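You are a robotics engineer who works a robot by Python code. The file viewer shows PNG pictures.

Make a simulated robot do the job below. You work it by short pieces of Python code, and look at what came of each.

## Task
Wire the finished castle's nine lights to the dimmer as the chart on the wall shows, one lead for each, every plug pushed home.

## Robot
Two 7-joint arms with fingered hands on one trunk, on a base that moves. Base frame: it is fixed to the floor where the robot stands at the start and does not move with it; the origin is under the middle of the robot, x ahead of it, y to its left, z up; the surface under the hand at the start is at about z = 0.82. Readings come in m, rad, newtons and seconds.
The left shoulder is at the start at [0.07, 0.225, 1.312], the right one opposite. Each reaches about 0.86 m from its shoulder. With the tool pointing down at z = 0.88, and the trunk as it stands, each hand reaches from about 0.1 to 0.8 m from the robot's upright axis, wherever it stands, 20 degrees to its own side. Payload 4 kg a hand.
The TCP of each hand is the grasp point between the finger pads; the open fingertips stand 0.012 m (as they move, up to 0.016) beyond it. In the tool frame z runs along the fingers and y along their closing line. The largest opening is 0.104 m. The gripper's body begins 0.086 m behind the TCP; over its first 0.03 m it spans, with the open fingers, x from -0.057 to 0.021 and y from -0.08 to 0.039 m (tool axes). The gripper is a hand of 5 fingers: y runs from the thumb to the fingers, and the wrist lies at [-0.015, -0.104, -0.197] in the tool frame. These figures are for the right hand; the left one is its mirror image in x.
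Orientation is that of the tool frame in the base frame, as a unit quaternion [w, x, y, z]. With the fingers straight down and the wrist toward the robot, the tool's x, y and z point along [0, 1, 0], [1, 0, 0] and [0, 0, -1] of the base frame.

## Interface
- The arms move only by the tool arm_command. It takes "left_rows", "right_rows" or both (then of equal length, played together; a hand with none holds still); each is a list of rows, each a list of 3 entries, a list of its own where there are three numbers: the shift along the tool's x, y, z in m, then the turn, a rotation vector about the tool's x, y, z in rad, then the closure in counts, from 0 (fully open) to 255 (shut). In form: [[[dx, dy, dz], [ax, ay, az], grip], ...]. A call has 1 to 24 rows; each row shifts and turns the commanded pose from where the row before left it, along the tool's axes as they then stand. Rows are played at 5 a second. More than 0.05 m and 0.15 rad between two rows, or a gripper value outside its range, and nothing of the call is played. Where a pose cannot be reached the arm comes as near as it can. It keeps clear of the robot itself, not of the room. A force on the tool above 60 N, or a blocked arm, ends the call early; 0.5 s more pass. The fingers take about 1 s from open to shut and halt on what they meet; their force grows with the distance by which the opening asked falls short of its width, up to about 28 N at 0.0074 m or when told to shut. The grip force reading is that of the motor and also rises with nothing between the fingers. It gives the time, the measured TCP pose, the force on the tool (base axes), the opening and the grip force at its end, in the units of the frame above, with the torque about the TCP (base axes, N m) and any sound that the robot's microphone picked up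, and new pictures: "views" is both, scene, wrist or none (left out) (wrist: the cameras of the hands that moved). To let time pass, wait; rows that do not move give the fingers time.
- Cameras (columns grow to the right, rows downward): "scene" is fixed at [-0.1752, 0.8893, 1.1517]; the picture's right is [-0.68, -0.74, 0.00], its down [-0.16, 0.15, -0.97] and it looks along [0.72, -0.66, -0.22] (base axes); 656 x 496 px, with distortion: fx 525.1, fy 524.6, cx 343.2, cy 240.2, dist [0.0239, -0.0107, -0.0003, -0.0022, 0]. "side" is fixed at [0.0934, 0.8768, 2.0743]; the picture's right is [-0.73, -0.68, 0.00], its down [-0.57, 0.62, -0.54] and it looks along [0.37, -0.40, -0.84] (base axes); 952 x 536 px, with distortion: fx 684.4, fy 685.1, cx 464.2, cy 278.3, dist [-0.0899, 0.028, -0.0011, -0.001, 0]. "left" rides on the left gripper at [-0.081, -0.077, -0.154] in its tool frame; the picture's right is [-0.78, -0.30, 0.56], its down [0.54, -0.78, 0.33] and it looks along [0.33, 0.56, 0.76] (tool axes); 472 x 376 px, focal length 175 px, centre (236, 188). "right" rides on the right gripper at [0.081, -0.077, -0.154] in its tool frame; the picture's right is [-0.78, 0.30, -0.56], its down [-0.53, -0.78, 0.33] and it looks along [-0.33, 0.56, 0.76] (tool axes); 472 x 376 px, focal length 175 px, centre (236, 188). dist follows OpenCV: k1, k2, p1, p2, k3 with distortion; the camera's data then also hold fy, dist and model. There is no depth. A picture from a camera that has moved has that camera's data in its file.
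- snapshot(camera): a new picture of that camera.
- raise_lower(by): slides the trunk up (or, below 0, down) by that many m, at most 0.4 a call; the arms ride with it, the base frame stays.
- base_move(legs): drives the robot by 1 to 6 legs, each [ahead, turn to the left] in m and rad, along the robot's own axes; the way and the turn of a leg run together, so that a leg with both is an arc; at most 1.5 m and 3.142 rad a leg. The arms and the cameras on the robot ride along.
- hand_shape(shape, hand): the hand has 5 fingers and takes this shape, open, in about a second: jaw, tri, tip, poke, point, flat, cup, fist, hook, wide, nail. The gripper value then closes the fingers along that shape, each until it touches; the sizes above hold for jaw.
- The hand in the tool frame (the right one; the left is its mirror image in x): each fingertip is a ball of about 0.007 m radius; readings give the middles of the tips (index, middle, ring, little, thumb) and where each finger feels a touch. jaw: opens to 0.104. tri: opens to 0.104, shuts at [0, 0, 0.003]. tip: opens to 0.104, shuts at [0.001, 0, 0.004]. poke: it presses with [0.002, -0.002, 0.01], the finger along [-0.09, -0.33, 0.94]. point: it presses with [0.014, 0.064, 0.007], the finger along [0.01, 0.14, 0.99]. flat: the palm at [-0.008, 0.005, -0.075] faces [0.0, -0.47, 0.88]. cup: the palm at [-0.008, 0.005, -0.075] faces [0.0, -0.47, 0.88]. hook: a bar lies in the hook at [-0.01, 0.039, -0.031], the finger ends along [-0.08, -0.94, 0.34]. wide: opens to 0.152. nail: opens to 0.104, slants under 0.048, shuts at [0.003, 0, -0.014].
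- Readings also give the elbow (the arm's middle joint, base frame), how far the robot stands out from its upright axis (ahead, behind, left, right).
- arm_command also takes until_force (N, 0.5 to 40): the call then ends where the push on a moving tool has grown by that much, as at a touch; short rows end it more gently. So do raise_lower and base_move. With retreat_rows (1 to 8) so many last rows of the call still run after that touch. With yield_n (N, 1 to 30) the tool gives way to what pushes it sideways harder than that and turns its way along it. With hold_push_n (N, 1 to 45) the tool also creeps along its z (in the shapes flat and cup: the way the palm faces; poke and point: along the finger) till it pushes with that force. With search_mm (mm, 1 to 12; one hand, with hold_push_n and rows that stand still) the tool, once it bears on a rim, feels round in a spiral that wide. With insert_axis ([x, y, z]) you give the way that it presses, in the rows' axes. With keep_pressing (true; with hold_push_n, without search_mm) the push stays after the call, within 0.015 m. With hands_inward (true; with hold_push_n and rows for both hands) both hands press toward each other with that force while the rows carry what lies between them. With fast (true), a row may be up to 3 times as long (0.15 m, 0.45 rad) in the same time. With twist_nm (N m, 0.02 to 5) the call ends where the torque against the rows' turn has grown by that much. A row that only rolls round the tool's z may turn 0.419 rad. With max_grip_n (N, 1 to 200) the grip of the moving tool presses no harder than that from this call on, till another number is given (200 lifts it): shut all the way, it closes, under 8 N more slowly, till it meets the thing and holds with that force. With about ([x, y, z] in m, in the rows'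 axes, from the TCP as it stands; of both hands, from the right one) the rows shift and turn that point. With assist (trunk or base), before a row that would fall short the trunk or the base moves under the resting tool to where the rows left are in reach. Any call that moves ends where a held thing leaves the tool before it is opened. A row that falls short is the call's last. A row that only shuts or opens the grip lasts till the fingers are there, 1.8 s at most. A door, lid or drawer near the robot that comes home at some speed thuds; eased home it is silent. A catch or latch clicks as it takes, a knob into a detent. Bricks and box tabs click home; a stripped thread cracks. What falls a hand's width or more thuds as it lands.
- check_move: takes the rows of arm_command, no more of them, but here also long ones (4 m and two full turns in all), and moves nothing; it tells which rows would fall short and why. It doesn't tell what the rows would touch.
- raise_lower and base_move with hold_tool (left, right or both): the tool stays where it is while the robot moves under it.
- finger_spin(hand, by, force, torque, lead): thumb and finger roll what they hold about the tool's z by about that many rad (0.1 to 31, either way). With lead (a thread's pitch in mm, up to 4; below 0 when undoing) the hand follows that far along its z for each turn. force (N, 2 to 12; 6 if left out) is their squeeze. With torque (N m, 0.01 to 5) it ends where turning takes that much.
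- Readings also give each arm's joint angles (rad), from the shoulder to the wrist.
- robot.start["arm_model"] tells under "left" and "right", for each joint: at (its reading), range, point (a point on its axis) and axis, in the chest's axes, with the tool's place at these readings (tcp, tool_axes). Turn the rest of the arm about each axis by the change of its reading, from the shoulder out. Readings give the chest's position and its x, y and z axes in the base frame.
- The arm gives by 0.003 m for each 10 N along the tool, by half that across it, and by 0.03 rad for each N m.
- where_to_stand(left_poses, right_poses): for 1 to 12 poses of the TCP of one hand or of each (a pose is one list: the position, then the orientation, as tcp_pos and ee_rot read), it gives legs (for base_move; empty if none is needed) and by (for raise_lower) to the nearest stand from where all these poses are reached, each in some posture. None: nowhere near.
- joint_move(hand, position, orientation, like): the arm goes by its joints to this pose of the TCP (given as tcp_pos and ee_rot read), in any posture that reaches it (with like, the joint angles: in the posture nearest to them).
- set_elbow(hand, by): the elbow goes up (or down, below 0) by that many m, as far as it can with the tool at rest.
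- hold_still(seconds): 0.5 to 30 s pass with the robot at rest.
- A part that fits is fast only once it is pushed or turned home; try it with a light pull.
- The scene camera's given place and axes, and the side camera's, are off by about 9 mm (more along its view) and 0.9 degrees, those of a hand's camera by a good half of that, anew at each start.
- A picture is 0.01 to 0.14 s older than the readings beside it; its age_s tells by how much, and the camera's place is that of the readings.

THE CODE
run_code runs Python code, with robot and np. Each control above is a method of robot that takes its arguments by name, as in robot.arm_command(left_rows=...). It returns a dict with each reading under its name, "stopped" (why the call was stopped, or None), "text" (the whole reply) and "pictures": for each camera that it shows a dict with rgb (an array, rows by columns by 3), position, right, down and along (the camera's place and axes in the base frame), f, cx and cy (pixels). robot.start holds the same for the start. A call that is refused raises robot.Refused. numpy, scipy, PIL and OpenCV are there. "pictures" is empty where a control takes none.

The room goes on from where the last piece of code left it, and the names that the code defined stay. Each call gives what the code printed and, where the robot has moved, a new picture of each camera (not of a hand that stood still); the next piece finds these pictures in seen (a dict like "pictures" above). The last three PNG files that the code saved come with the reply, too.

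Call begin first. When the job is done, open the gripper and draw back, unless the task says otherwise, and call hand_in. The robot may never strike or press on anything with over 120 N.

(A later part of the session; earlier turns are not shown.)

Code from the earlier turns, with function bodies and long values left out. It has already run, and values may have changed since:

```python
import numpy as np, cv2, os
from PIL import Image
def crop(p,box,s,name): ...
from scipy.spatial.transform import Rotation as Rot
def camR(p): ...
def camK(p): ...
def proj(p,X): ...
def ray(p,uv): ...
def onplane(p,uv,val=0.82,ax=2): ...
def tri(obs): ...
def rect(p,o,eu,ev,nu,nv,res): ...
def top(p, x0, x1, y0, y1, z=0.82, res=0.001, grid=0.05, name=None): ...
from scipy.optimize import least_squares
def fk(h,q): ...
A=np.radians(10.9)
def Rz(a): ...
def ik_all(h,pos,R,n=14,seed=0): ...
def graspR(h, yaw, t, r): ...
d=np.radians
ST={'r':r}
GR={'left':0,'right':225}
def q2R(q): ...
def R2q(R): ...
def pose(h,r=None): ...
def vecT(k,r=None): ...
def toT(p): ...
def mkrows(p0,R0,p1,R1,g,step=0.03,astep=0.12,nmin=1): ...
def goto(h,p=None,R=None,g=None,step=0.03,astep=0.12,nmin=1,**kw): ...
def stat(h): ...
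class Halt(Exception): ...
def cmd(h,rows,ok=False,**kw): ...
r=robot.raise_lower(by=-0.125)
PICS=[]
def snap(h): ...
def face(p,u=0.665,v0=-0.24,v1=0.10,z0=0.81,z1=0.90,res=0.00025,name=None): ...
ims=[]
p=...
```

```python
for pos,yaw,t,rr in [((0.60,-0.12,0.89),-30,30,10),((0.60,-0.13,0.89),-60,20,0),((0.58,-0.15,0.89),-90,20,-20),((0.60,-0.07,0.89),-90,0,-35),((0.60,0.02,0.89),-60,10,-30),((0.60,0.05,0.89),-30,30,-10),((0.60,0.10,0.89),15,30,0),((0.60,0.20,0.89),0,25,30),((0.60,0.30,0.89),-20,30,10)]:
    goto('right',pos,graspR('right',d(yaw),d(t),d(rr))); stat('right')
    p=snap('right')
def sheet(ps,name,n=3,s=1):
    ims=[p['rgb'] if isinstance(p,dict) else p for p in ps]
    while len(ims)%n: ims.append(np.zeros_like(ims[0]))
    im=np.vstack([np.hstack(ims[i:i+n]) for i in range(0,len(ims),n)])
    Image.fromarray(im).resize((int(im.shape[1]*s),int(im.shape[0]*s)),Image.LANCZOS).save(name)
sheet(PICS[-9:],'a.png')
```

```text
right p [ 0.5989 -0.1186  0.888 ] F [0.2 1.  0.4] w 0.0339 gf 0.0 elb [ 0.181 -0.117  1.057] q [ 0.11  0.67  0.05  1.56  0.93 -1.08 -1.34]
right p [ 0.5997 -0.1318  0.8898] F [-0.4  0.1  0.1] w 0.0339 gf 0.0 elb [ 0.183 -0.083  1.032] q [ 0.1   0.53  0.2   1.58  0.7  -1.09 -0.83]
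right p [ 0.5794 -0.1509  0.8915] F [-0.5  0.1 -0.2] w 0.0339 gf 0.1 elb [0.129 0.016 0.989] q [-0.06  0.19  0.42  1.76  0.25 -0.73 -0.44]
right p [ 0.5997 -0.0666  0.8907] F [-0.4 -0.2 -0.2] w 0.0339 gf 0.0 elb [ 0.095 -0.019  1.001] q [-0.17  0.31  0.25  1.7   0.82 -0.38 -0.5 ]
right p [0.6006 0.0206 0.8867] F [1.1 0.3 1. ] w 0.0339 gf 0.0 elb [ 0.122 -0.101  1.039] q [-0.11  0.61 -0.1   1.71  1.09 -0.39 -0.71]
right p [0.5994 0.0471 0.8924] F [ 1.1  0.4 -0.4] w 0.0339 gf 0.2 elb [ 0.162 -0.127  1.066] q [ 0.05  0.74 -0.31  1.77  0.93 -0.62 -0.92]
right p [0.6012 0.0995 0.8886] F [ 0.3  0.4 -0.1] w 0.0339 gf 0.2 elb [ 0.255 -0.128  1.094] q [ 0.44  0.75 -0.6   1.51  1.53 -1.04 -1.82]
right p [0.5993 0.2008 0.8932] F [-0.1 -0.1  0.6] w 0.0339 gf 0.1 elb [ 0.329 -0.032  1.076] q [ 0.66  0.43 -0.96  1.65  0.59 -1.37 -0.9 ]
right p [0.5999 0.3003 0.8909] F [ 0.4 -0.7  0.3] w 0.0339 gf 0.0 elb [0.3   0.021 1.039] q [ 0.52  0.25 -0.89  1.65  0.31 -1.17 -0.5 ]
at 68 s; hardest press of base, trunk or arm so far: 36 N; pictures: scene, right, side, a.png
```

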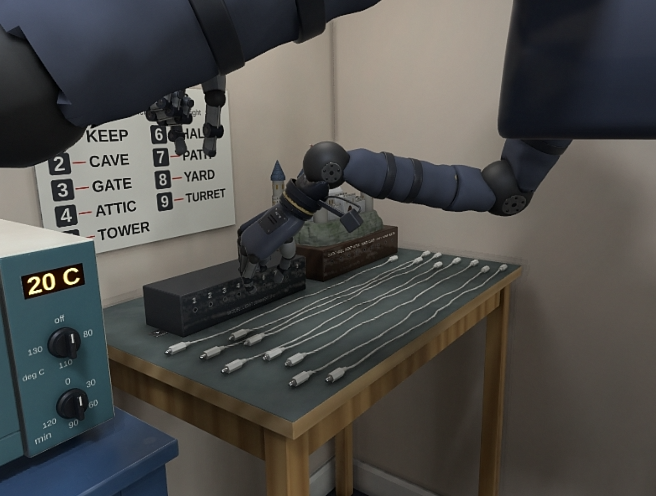

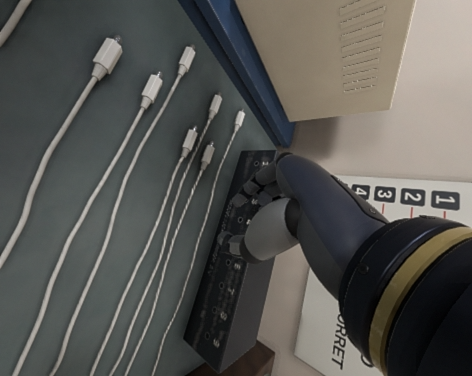

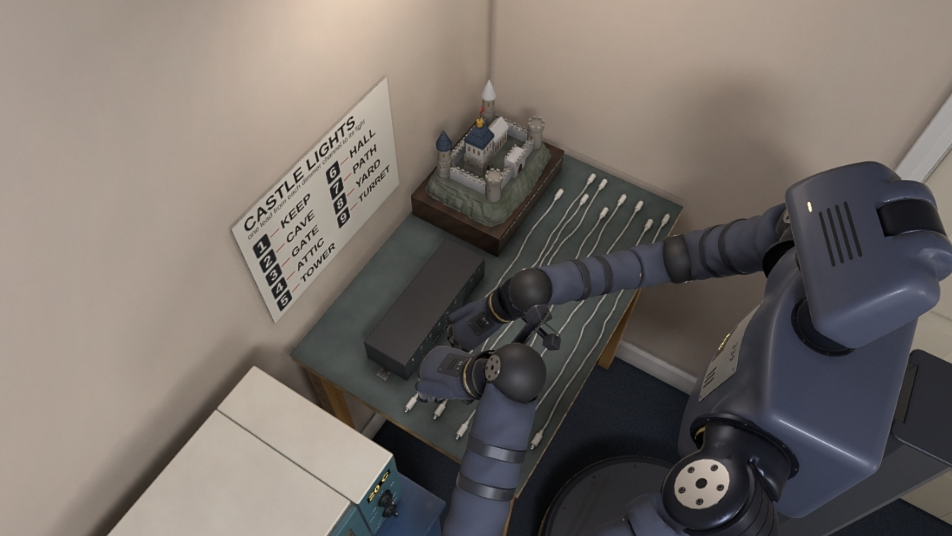

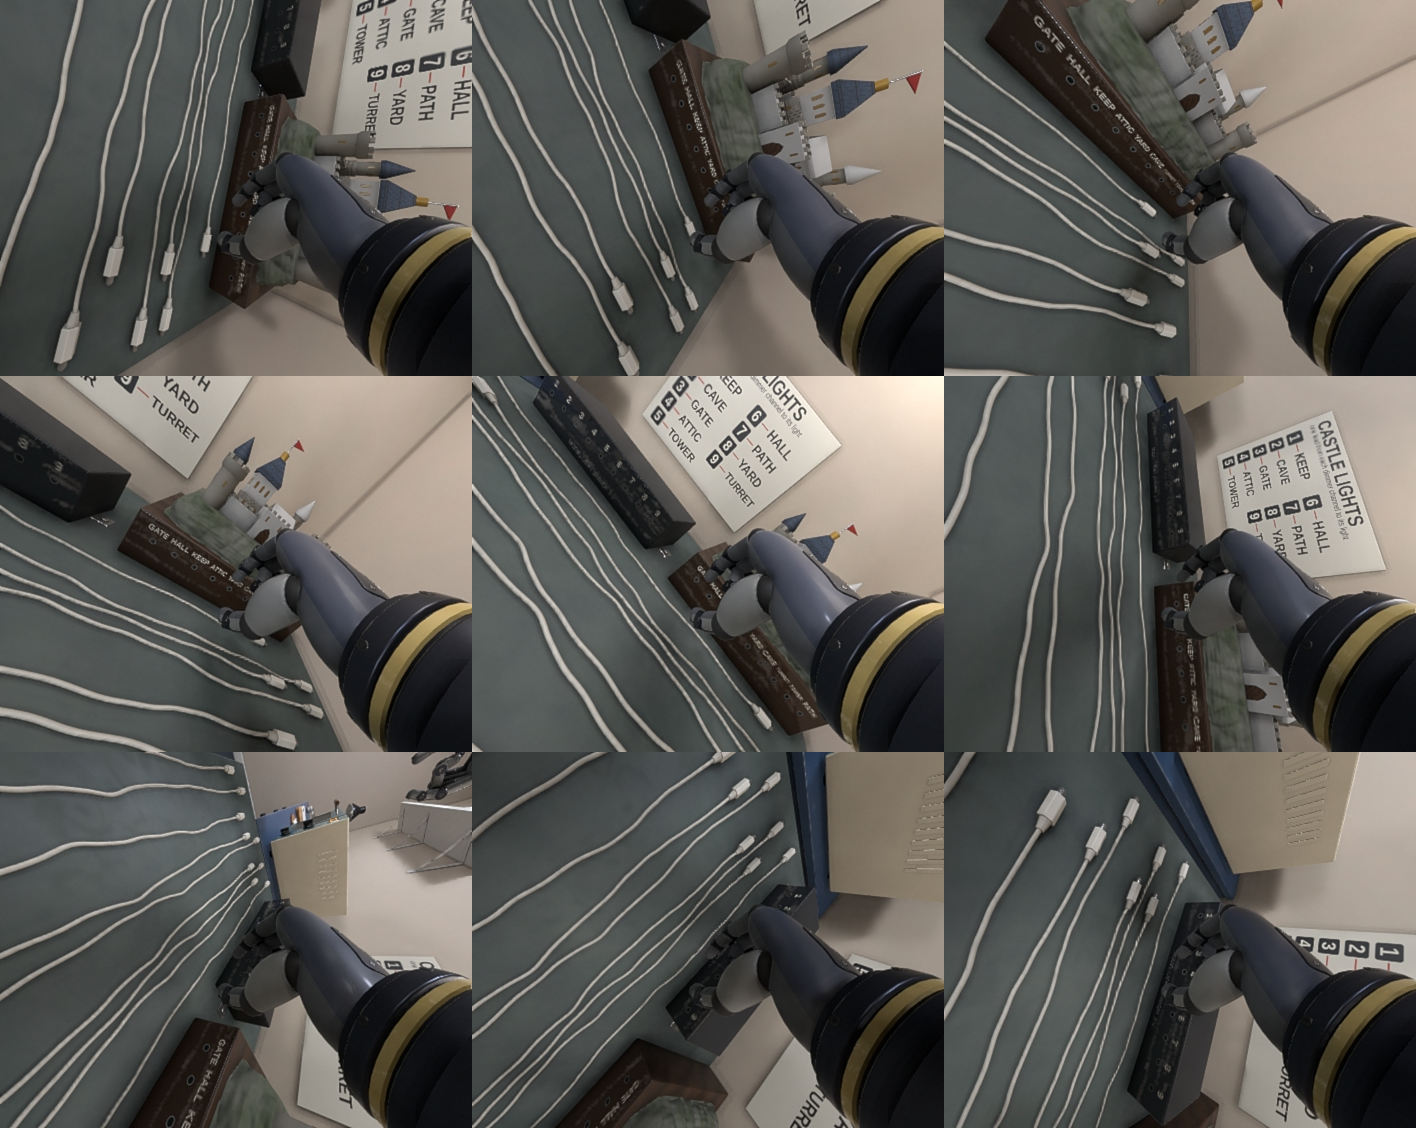

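```python
goto('right',(0.52,0.20,0.95)); goto('right',(0.50,-0.10,0.98),graspR('right',d(-70),d(20),0)); stat('right')
goto('left',(0.52,0.40,1.02),graspR('left',d(70),d(20),0)); stat('left')
goto('left',(0.56,0.36,0.94),graspR('left',d(30),d(25),d(10))); stat('left')
n0=len(PICS)
for pos,yaw,t,rr in [((0.60,0.35,0.88),0,30,20),((0.60,0.28,0.88),0,35,10),((0.60,0.21,0.88),10,30,20),((0.60,0.14,0.88),20,30,10),((0.60,0.22,0.89),60,10,-30),((0.60,0.33,0.89),90,0,-35),((0.59,0.42,0.89),90,20,-20),((0.60,0.41,0.89),60,20,0),((0.60,0.40,0.89),30,30,10)]:
    goto('left',pos,graspR('left',d(yaw),d(t),d(rr))); stat('left')
    p=snap('left')
sheet(PICS[-9:],'a.png')
ims=[face(p,v0=0.11,v1=0.45,res=0.00025) for p in PICS[n0:n0+3]+[PICS[n0+6]]]
Image.fromarray(np.clip(np.vstack(ims)*2.0,0,255).astype(np.uint8)).save('b.png')
```

```text
right p [ 0.5002 -0.1024  0.9814] F [-0.3  0.4 -0.6] w 0.0339 gf 0.0 elb [ 0.096 -0.205  1.162] q [-0.38  1.08  0.18  2.16  0.66 -1.02  0.09]
left p [0.5215 0.3988 1.0189] F [-0.4 -1.2  0.6] w 0.0327 gf 0.0 elb [0.361 0.682 1.133] q [ 0.91  0.49 -1.25  2.16  0.32 -1.78  0.83]
left p [0.5595 0.3603 0.9429] F [0.1 0.3 0. ] w 0.0327 gf 0.1 elb [0.37  0.685 1.149] q [ 0.98  0.51 -1.42  1.89  0.54 -1.21  0.18]
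left p [0.6002 0.3504 0.8804] F [ 0.6 -0.1 -1.1] w 0.0327 gf 0.0 elb [0.391 0.66  1.164] q [ 1.08  0.43 -1.62  1.59  0.76 -0.88 -0.46]
left p [0.6015 0.2778 0.8784] F [-0.6 -0.1  0.5] w 0.0327 gf 0.1 elb [0.386 0.631 1.134] q [ 0.99  0.34 -1.57  1.54  0.6  -0.74 -0.37]
left p [0.5991 0.2105 0.8826] F [-0.2  0.4 -0.3] w 0.0327 gf 0.0 elb [0.405 0.52  1.139] q [ 1.02 -0.   -1.56  1.25  0.61 -1.05 -0.22]
left p [0.6015 0.1416 0.8798] F [-0.4  0.1 -0.2] w 0.0327 gf 0.1 elb [0.387 0.466 1.125] q [ 0.95 -0.16 -1.5   1.09  0.43 -0.97  0.01]
left p [0.5981 0.2213 0.8882] F [ 0.1  0.2 -0.1] w 0.0327 gf 0.1 elb [0.293 0.581 1.032] q [ 0.53  0.18 -1.25  1.52 -0.52 -0.86  1.09]
left p [0.6014 0.3294 0.8886] F [-0.7 -0.1  0.2] w 0.0327 gf 0.1 elb [0.238 0.614 1.011] q [ 0.34  0.27 -1.09  1.64 -0.78 -1.06  1.4 ]
left p [0.5879 0.4214 0.8899] F [ 0.1 -0.2  0.9] w 0.0327 gf 0.0 elb [0.252 0.625 1.018] q [ 0.39  0.32 -1.02  1.74 -0.53 -1.42  0.98]
left p [0.6012 0.4079 0.8907] F [ 0.  -0.3 -0.3] w 0.0327 gf 0.0 elb [0.302 0.668 1.063] q [ 0.59  0.44 -1.03  1.73  0.15 -1.22  0.42]
left p [0.6019 0.401  0.8913] F [-0.5 -0.4 -0.1] w 0.0327 gf 0.1 elb [0.33  0.685 1.099] q [ 0.75  0.51 -1.22  1.72  0.39 -1.09 -0.08]
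at 88 s; hardest press of base, trunk or arm so far: 36 N; pictures: scene, right, left, side, a.png, b.png
```

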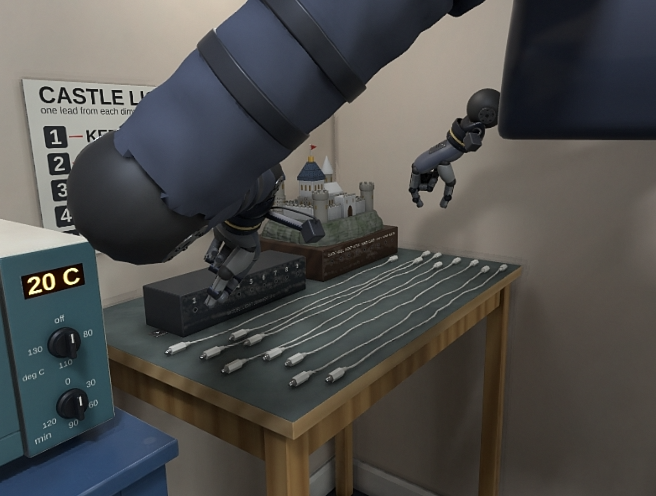

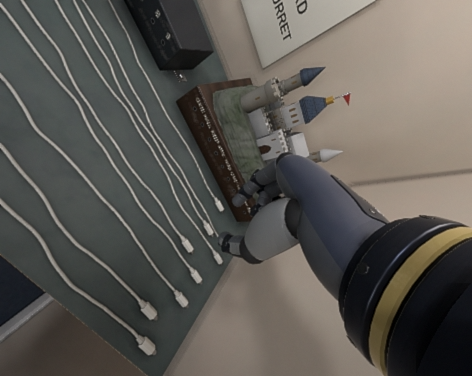

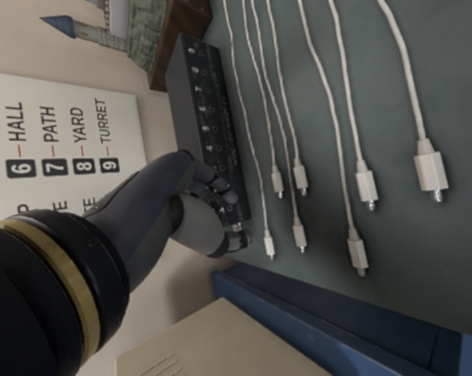

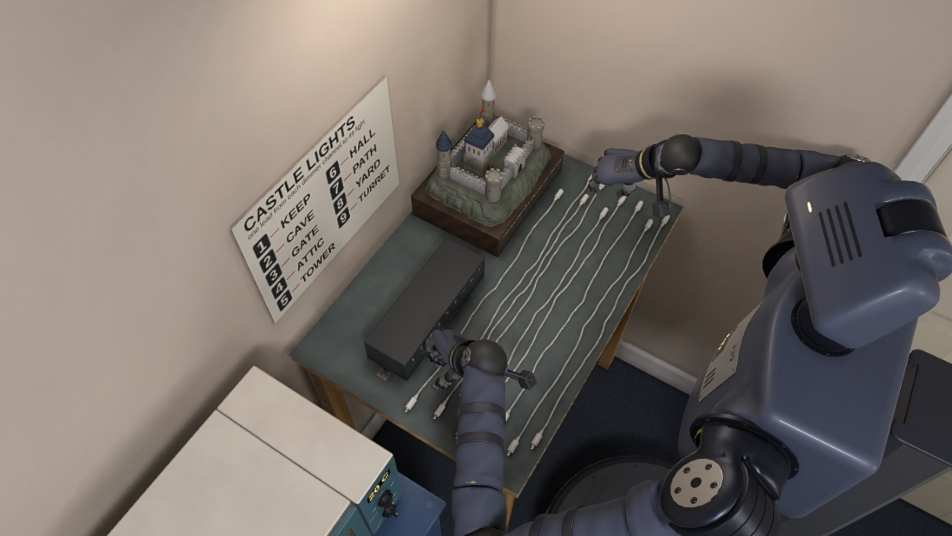

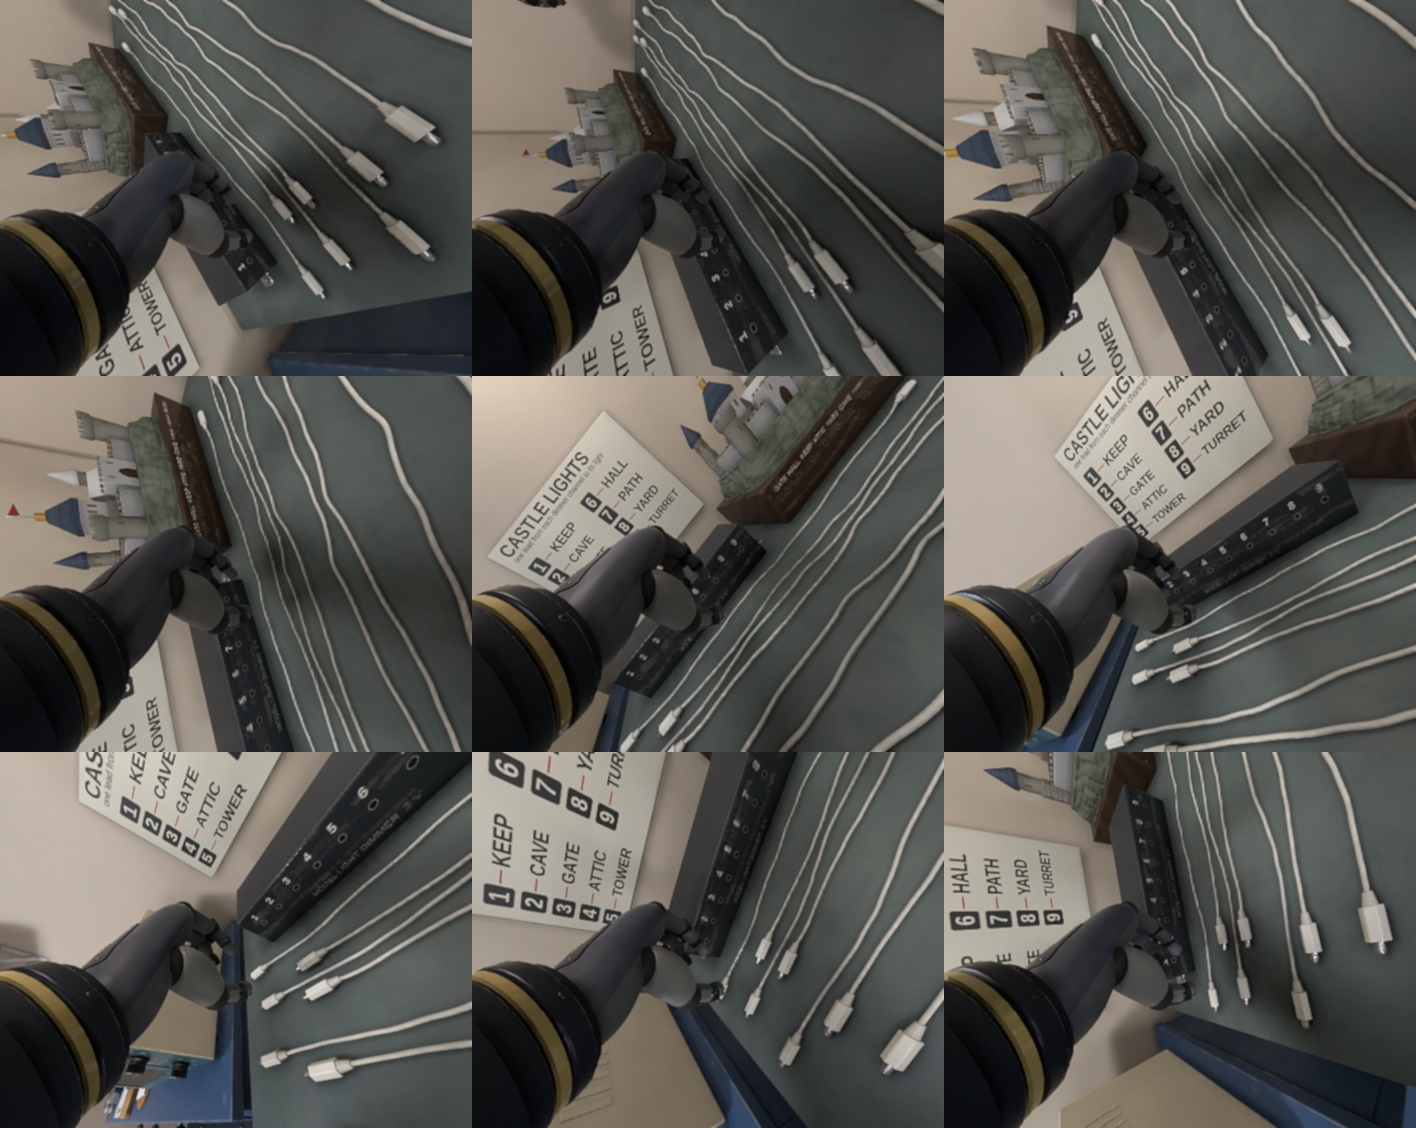

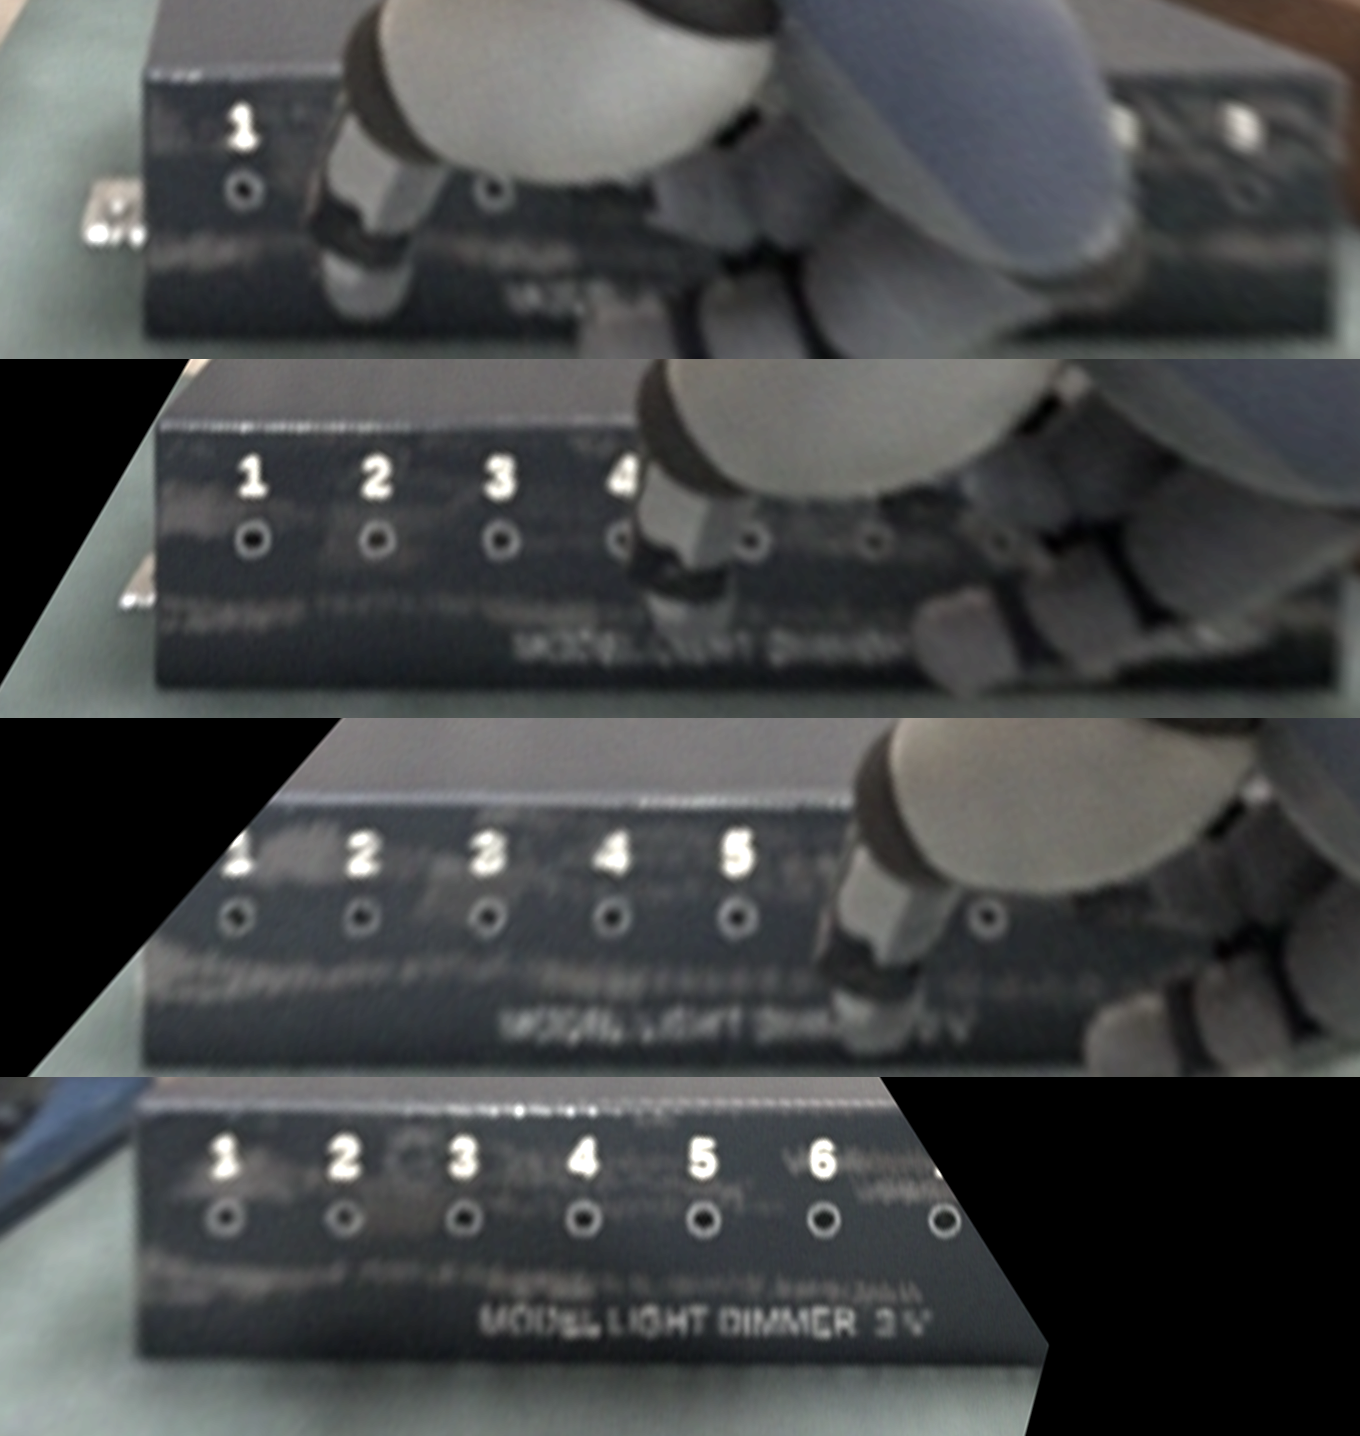

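```python
CAL={'left':np.zeros(6),'right':np.zeros(6)}
def fix(p,c=None,e=None):
    # camera corrected by mount error c (tool frame) and per-picture pose error e (table frame)
    if 'h' not in p: return p
    c=CAL[p['h']] if c is None else c
    q=dict(p); tR=p['tR']; dR=tR@Rot.from_rotvec(c[3:]).as_matrix()@tR.T
    pos=p['position']+tR@c[:3]
    if e is not None:
        E=Rot.from_rotvec(e[3:]).as_matrix(); dR=E@dR; pos=p['tp']+e[:3]+E@(pos-p['tp'])
    q['position']=pos
    for k in('right','down','along'): q[k]=dR@p[k]
    return q
ROW={'C':np.array([0.662,0.039,0.8535,0.0,0.0308]),'D':np.array([0.662,0.389,0.8535,0.0,0.0308])}
def sock(b,i,row=None):
    u,v,z,a,pt=(ROW[b] if row is None else row); return np.array([u+np.sin(a)*pt*(i-1),v-np.cos(a)*pt*(i-1),z])
res=0.00025
yy,xx=np.mgrid[-24:25,-24:25]*res; rr_=np.hypot(xx,yy)
TPL=cv2.GaussianBlur((np.where(rr_<0.0026,-0.6,0)+np.where((rr_>=0.0026)&(rr_<0.0043),1,0)).astype(np.float32),(0,0),3)
handpoly=np.array([(212,230),(228,226),(228,195),(250,165),(280,146),(310,152),(390,212),(472,205),(472,376),(350,376),(330,300),(298,255),(255,270),(215,255)])
def masked(h,uv):
    x,y=uv
    if not(6<x<465 and 6<y<369): return True
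    if h=='left': x=472-x
    return cv2.pointPolygonTest(handpoly.astype(np.float32),(float(x),float(y)),True)>-5
def findring(p,X,w=0.008):
    n=int(w/res)+24
    im=rect(p,X+np.array([0,n*res,n*res]),(0,-1,0),(0,0,-1),2*n+1,2*n+1,res).astype(np.float32).mean(2)
    m=cv2.matchTemplate(im,TPL,cv2.TM_CCOEFF_NORMED); _,s,_,(a,b)=cv2.minMaxLoc(m)
    Y=X+np.array([0,-(a+24-n)*res,-(b+24-n)*res])
    return s,Y
def collect(pics,w=0.008,th=0.62):
    obs=[]
    for k,p in enumerate(pics):
        if 'h' not in p: continue
        q=fix(p)
        for b in 'CD':
            for i in range(1,10):
                X=sock(b,i); uv=proj(q,X)
                if masked(p['h'],uv): continue
                sc=np.linalg.svd(np.stack([proj(q,X+[0,.001,0])-uv,proj(q,X+[0,0,.001])-uv]))[1]
                if sc[1]<0.5: continue
                s,Y=findring(q,X,w)
                if s>th: obs.append((k,b,i,proj(q,Y),s,Y-X))
    return obs
def ba(pics,obs,sp=0.0005,sr=0.002):
    ks=sorted({o[0] for o in obs}); ix={k:j for j,k in enumerate(ks)}
    x0=np.r_[CAL['left'],CAL['right'],ROW['C'],ROW['D'],np.zeros(6*len(ks))]
    def f(x,raw=False):
        c={'left':x[:6],'right':x[6:12]}; row={'C':x[12:17],'D':x[17:22]}; E=x[22:].reshape(-1,6); out=[]
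        for k in ks:
            q=fix(pics[k],c[pics[k]['h']],E[ix[k]]); oo=[o for o in obs if o[0]==k]
            out.append((proj(q,[sock(o[1],o[2],row[o[1]]) for o in oo])-np.array([o[3] for o in oo])).ravel()/0.25)
        if raw: return np.concatenate(out)*0.25
        return np.r_[np.concatenate(out),(x[:12].reshape(2,6)/[.004,.004,.004,.008,.008,.008]).ravel(),(E/[sp,sp,sp,sr,sr,sr]).ravel()]
    s=least_squares(f,x0,loss='soft_l1',x_scale=0.001,max_nfev=25)
    x=s.x; sd=np.sqrt(np.diag(np.linalg.inv(s.jac.T@s.jac)))
    print('n',len(obs),'med px',np.median(abs(f(x,True))),'rms',f(x,True).std())
    print('L',x[:6],sd[:6]);print('R',x[6:12],sd[6:12]);print('C',x[12:17],sd[12:17]);print('D',x[17:22],sd[17:22]); print('E rms',x[22:].reshape(-1,6).std(0))
    return x
for it,w in enumerate((0.009,0.004)):
    obs=collect(PICS,w); x=ba(PICS,obs)
    CAL['left'],CAL['right'],ROW['C'],ROW['D']=x[:6],x[6:12],x[12:17],x[17:22]
obs=collect(PICS,0.004)
for k in sorted({o[0] for o in obs}):
    oo=[o for o in obs if o[0]==k]; print(k,PICS[k]['h'],len(oo),np.round(np.median([o[5] for o in oo],0)[1:]*1000,1))
```

```text
n 81 med px 0.062030592800098816 rms 0.10459840670657304
L [-0.0014 -0.0084 -0.0044  0.0004  0.0064 -0.0073] [0.0011 0.001  0.0013 0.0035 0.0037 0.0025]
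R [-0.0015 -0.0058 -0.0034 -0.0036 -0.0024 -0.0073] [0.0007 0.0006 0.0012 0.0023 0.0023 0.002 ]
C [0.662  0.0367 0.8602 0.002  0.0309] [0.0008 0.0005 0.001  0.0027 0.0001]
D [0.6603 0.3957 0.8605 0.0034 0.0309] [0.0011 0.0009 0.0011 0.0032 0.0001]
E rms [0.0004 0.0007 0.0004 0.0009 0.0004 0.0009]
n 100 med px 0.05357343970473494 rms 0.09817429757524143
L [-0.0005 -0.0084 -0.0048  0.0027  0.0038 -0.0073] [0.0008 0.0007 0.001  0.0028 0.0022 0.002 ]
R [-0.0018 -0.0057 -0.0042 -0.0021 -0.0015 -0.0069] [0.0006 0.0006 0.0009 0.0023 0.0021 0.0018]
C [0.6618 0.0368 0.8609 0.0016 0.031 ] [0.0007 0.0004 0.0007 0.0025 0.0001]
D [0.6609 0.3967 0.8606 0.0026 0.031 ] [0.0009 0.0007 0.0008 0.0027 0.0001]
E rms [0.0005 0.0007 0.0005 0.0009 0.0004 0.0012]
0 right 4 [-0.3  0.5]
1 right 4 [-0.5 -0.2]
2 right 3 [-0.5  0. ]
3 right 4 [-0.3 -0.5]
4 right 2 [0.1 0.5]
5 right 3 [1.5 0. ]
6 right 5 [-0.8  1.8]
7 right 6 [-0.1 -0.4]
8 right 5 [0.5 0. ]
9 right 10 [ 1.8 -0.4]
10 right 4 [-0.5  0.6]
11 right 2 [0.6 0.4]
12 right 2 [-0.1 -1.2]
13 right 3 [0.5 1. ]
15 left 3 [-1.2  1.2]
16 left 5 [ 0.5 -2.2]
17 left 4 [-0.1 -0.4]
18 left 9 [ 0.3 -1.2]
19 left 6 [-1.3 -0.5]
20 left 7 [0.5 2. ]
21 left 7 [ 1.  -0.8]
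22 left 2 [-0.2  0.1]
at 88 s; hardest press of base, trunk or arm so far: 36 N; pictures: none, as the robot has not moved
```

```python
def toolcam(h):
    p=fix([q for q in PICS if q.get('h')==h][-1]); q=dict(p); R=p['tR']
    q['position']=R.T@(p['position']-p['tp'])
    for k in('right','down','along'): q[k]=R.T@p[k]
    return q
def zoom(p,c,hw,s):
    M=np.array([[s,0,-(c[0]-hw)*s],[0,s,-(c[1]-hw)*s]],float)
    return cv2.warpAffine(p['rgb'],M,(int(2*hw*s),int(2*hw*s)),flags=cv2.INTER_CUBIC), (lambda uv:(np.asarray(uv)-(np.array(c)-hw))*s)
ims=[]
for h,k in (('right',7),('left',21)):
    tc=toolcam(h); tc['rgb']=PICS[k]['rgb']; im,m=zoom(tc,(236,222),50,7); im=np.clip(im*1.8,0,255).astype(np.uint8)
    print(h,tc['position'])
    for X in np.array(ST['r'][h+'_fingertips'])[[0,4]]:
        uv=m(proj(tc,X)); rad=0.007/((X-tc['position'])@tc['along'])*175*7
        cv2.circle(im,tuple(int(a) for a in uv),int(rad),(255,255,0),1)
    ims.append(im)
Image.fromarray(np.hstack(ims)).save('a.png')
im1=top(fix(PICS[4]),0.48,0.68,-0.28,-0.10,z=0.826,res=0.00025,grid=0.02)
im2=top(fix(PICS[6]),0.48,0.68,-0.28,-0.10,z=0.826,res=0.00025,grid=0.02)
Image.fromarray(np.hstack([im1,im2])).save('b.png')
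im1=top(fix(PICS[14]),0.44,0.66,0.32,0.50,z=0.826,res=0.00025,grid=0.02)
im2=top(fix(PICS[22]),0.44,0.66,0.32,0.50,z=0.826,res=0.00025,grid=0.02)
Image.fromarray(np.hstack([im1,im2])).save('c.png')
```

```text
right [ 0.0788 -0.0828 -0.1601]
left [-0.0829 -0.0856 -0.1596]
at 88 s; hardest press of base, trunk or arm so far: 36 N; pictures: a.png, b.png, c.png
```

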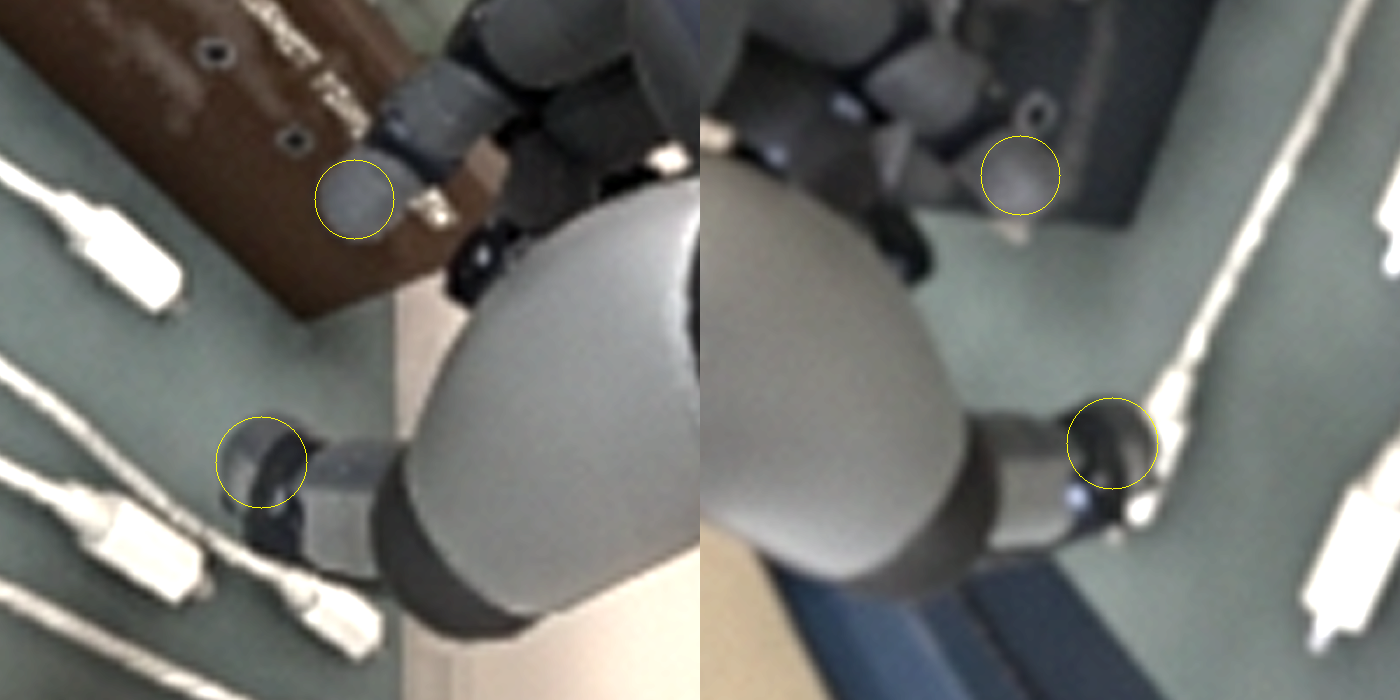

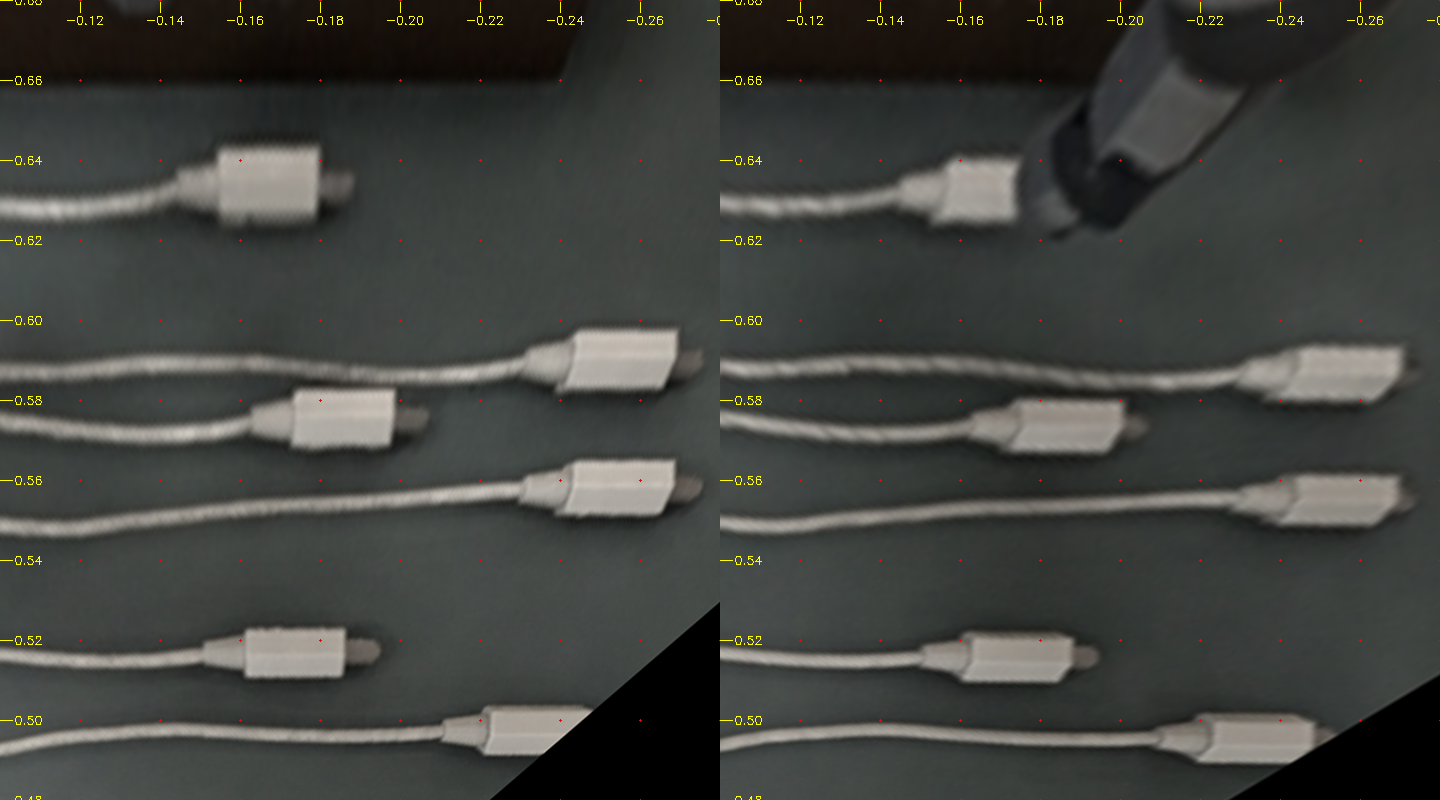

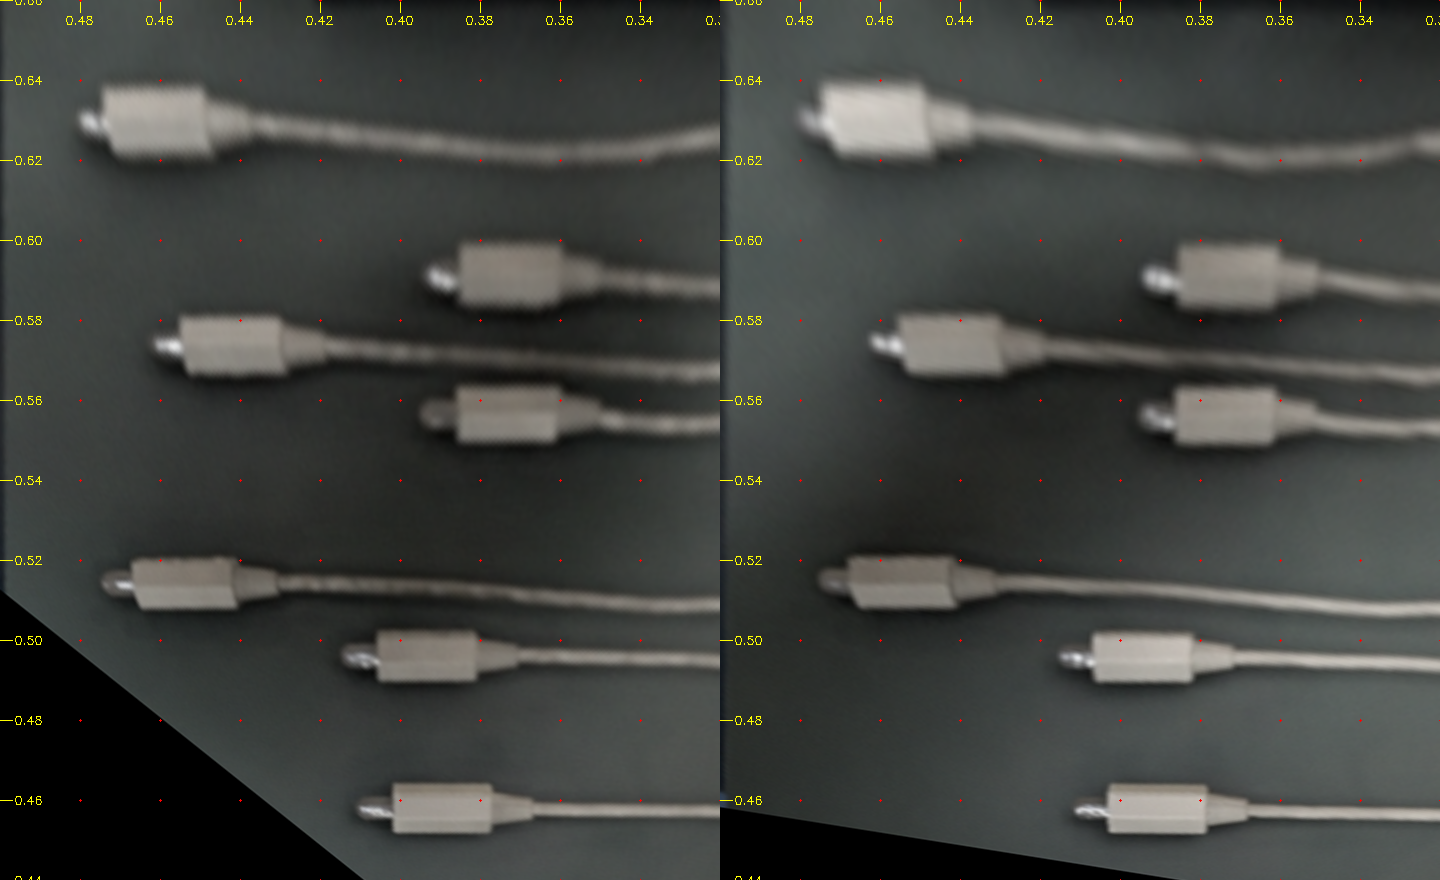

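```python
goto('left',(0.60,0.30,0.91),graspR('left',0,d(30),d(0))); stat('left')
goto('right',(0.50,0.03,0.96),graspR('right',d(-90),0,0)); stat('right')
goto('left',(0.61,0.16,0.90)); stat('left')
def profile(p,h,x=0.0,name=None,res=0.0002):
    tp,tR=pose(h)
    im=rect(fix(p),tp+tR@[x,-0.07,-0.09],tR[:,1],tR[:,2],int(0.14/res),int(0.12/res),res)
    im=np.clip(im*1.6,0,255).astype(np.uint8)
    for y in np.arange(-0.06,0.061,0.01):
        for z in np.arange(-0.08,0.021,0.01):
            cv2.circle(im,(int((y+.07)/res),int((z+.09)/res)),3 if abs(y)<1e-6 or abs(z)<1e-6 else 1,(255,255,0),-1)
    return im
ims=[]
for g in (195,210):
    r=cmd('right',[[[0,0,0],[0,0,0],g]]); GR['right']=g; print(g,r['right_grip_width'],r['right_fingertips'])
    p=snap('left'); ims.append(profile(p,'right'))
Image.fromarray(np.hstack(ims)).save('a.png')
```

```text
left p [0.5976 0.2991 0.9104] F [-0.4  1.2 -0.1] w 0.0327 gf 0.0 elb [0.353 0.67  1.121] q [ 0.88  0.46 -1.34  1.63  0.83 -0.7  -0.59]
right p [0.5027 0.0301 0.9592] F [-0.2 -0.5 -0.9] w 0.0339 gf 0.0 elb [ 0.139 -0.13   1.062] q [-0.06  0.73 -0.13  2.23  0.44 -1.36  0.54]
left p [0.6123 0.1598 0.8995] F [0.1 0.2 0.5] w 0.0327 gf 0.0 elb [0.382 0.537 1.107] q [ 0.89  0.05 -1.35  1.26  0.7  -0.72 -0.53]
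195 0.0222 [[0.0001, 0.0178, 0.0037], [-0.0088, -0.004, -0.0477], [-0.0253, -0.007, -0.0558], [-0.0358, -0.0076, -0.0616], [0.001, -0.0196, 0.003]]
210 0.0178 [[0.0, 0.0172, 0.0044], [-0.0088, -0.004, -0.0477], [-0.0249, -0.0071, -0.0552], [-0.0358, -0.0076, -0.0616], [0.0002, -0.0176, 0.003]]
at 94 s; hardest press of base, trunk or arm so far: 36 N; pictures: scene, right, left, side, a.png
```

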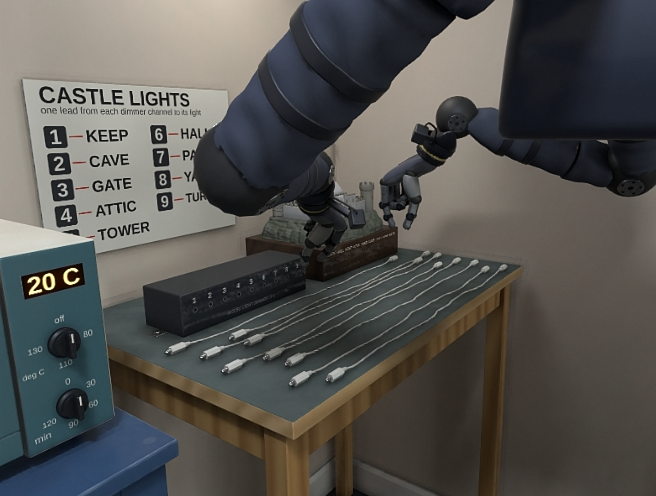

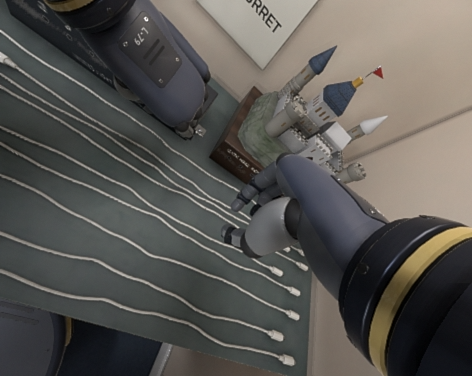

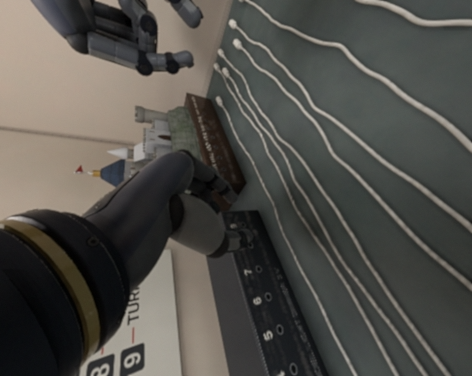

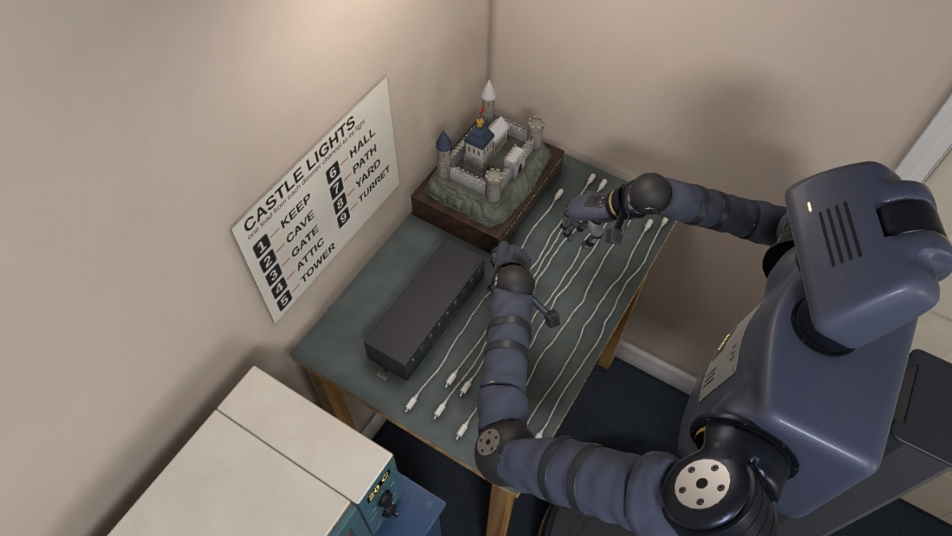

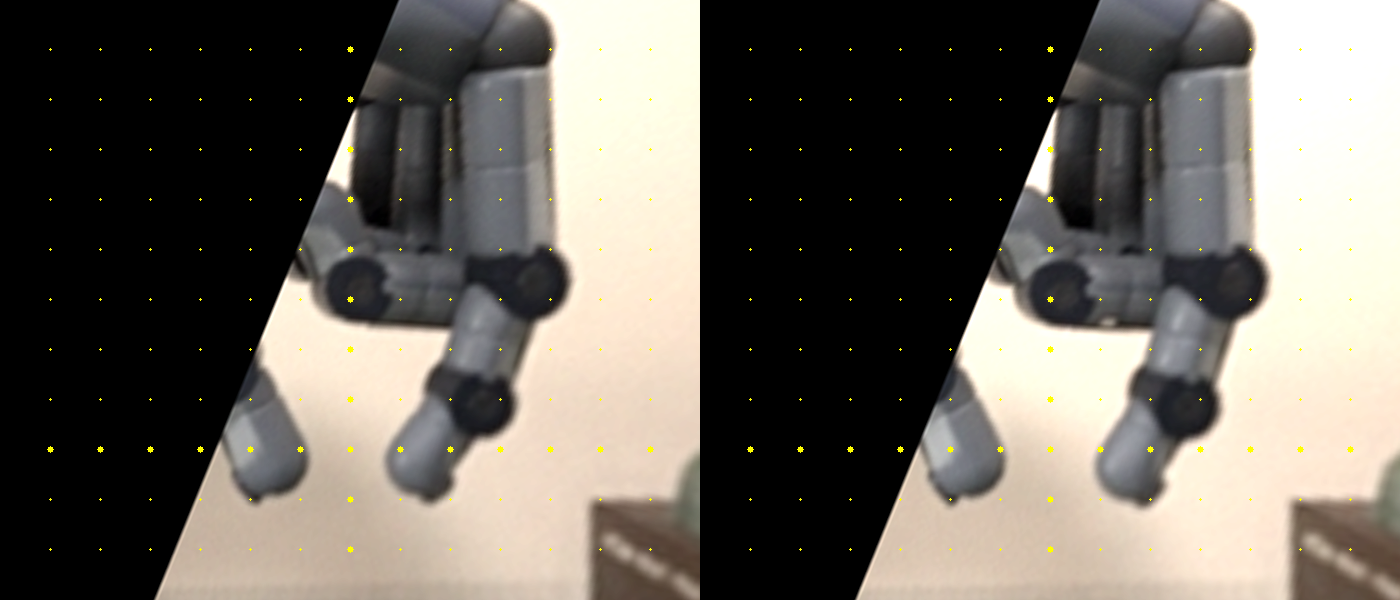

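```python
for g in (195,200,205):
    r=cmd('right',[[[0,0,0],[0,0,0],170]]); r=cmd('right',[[[0,0,0],[0,0,0],g]]); a=np.array(r['right_fingertips'])[[0,4]]
    r=robot.hold_still(seconds=1.0); ST['r']=r; b=np.array(r['right_fingertips'])[[0,4]]
    print(g,a[:,1],b.ravel(),r['right_grip_width'])
GR['right']=205
goto('left',(0.55,0.30,0.95)); stat('left')
TILT=d(35)
goto('right',(0.56,-0.20,0.92),graspR('right',d(-90),TILT,0)); stat('right')
goto('right',(0.590,-0.24,0.865)); stat('right')
p=snap('right')
top(fix(p),0.50,0.68,-0.31,-0.10,z=0.826,res=0.00025,grid=0.02,name='a.png')
```

```text
195 [ 0.0174 -0.0179] [-0.0003  0.0193  0.0032  0.0006 -0.0195  0.0028] 0.0229
200 [ 0.0154 -0.0156] [-0.0001  0.0178  0.0039 -0.0004 -0.0195  0.0025] 0.0232
205 [ 0.017  -0.0171] [ 0.      0.017   0.0035  0.     -0.0182  0.0027] 0.0191
left p [0.5485 0.3015 0.9537] F [0.3 0.  0.7] w 0.0327 gf 0.1 elb [0.343 0.695 1.123] q [ 0.86  0.55 -1.3   1.9   0.72 -0.86 -0.43]
right p [ 0.5589 -0.2002  0.92  ] F [-0.4 -0.8 -0.3] w 0.0191 gf 0.2 elb [ 0.153 -0.172  1.106] q [ 0.01  0.92 -0.19  1.78  0.14 -1.1   0.28]
right p [ 0.5883 -0.2394  0.8647] F [0.2 0.2 0.3] w 0.0191 gf 0.0 elb [ 0.179 -0.153  1.088] q [ 0.12  0.84 -0.26  1.46  0.12 -0.88  0.21]
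at 108 s; hardest press of base, trunk or arm so far: 36 N; pictures: scene, right, left, side, a.png
```

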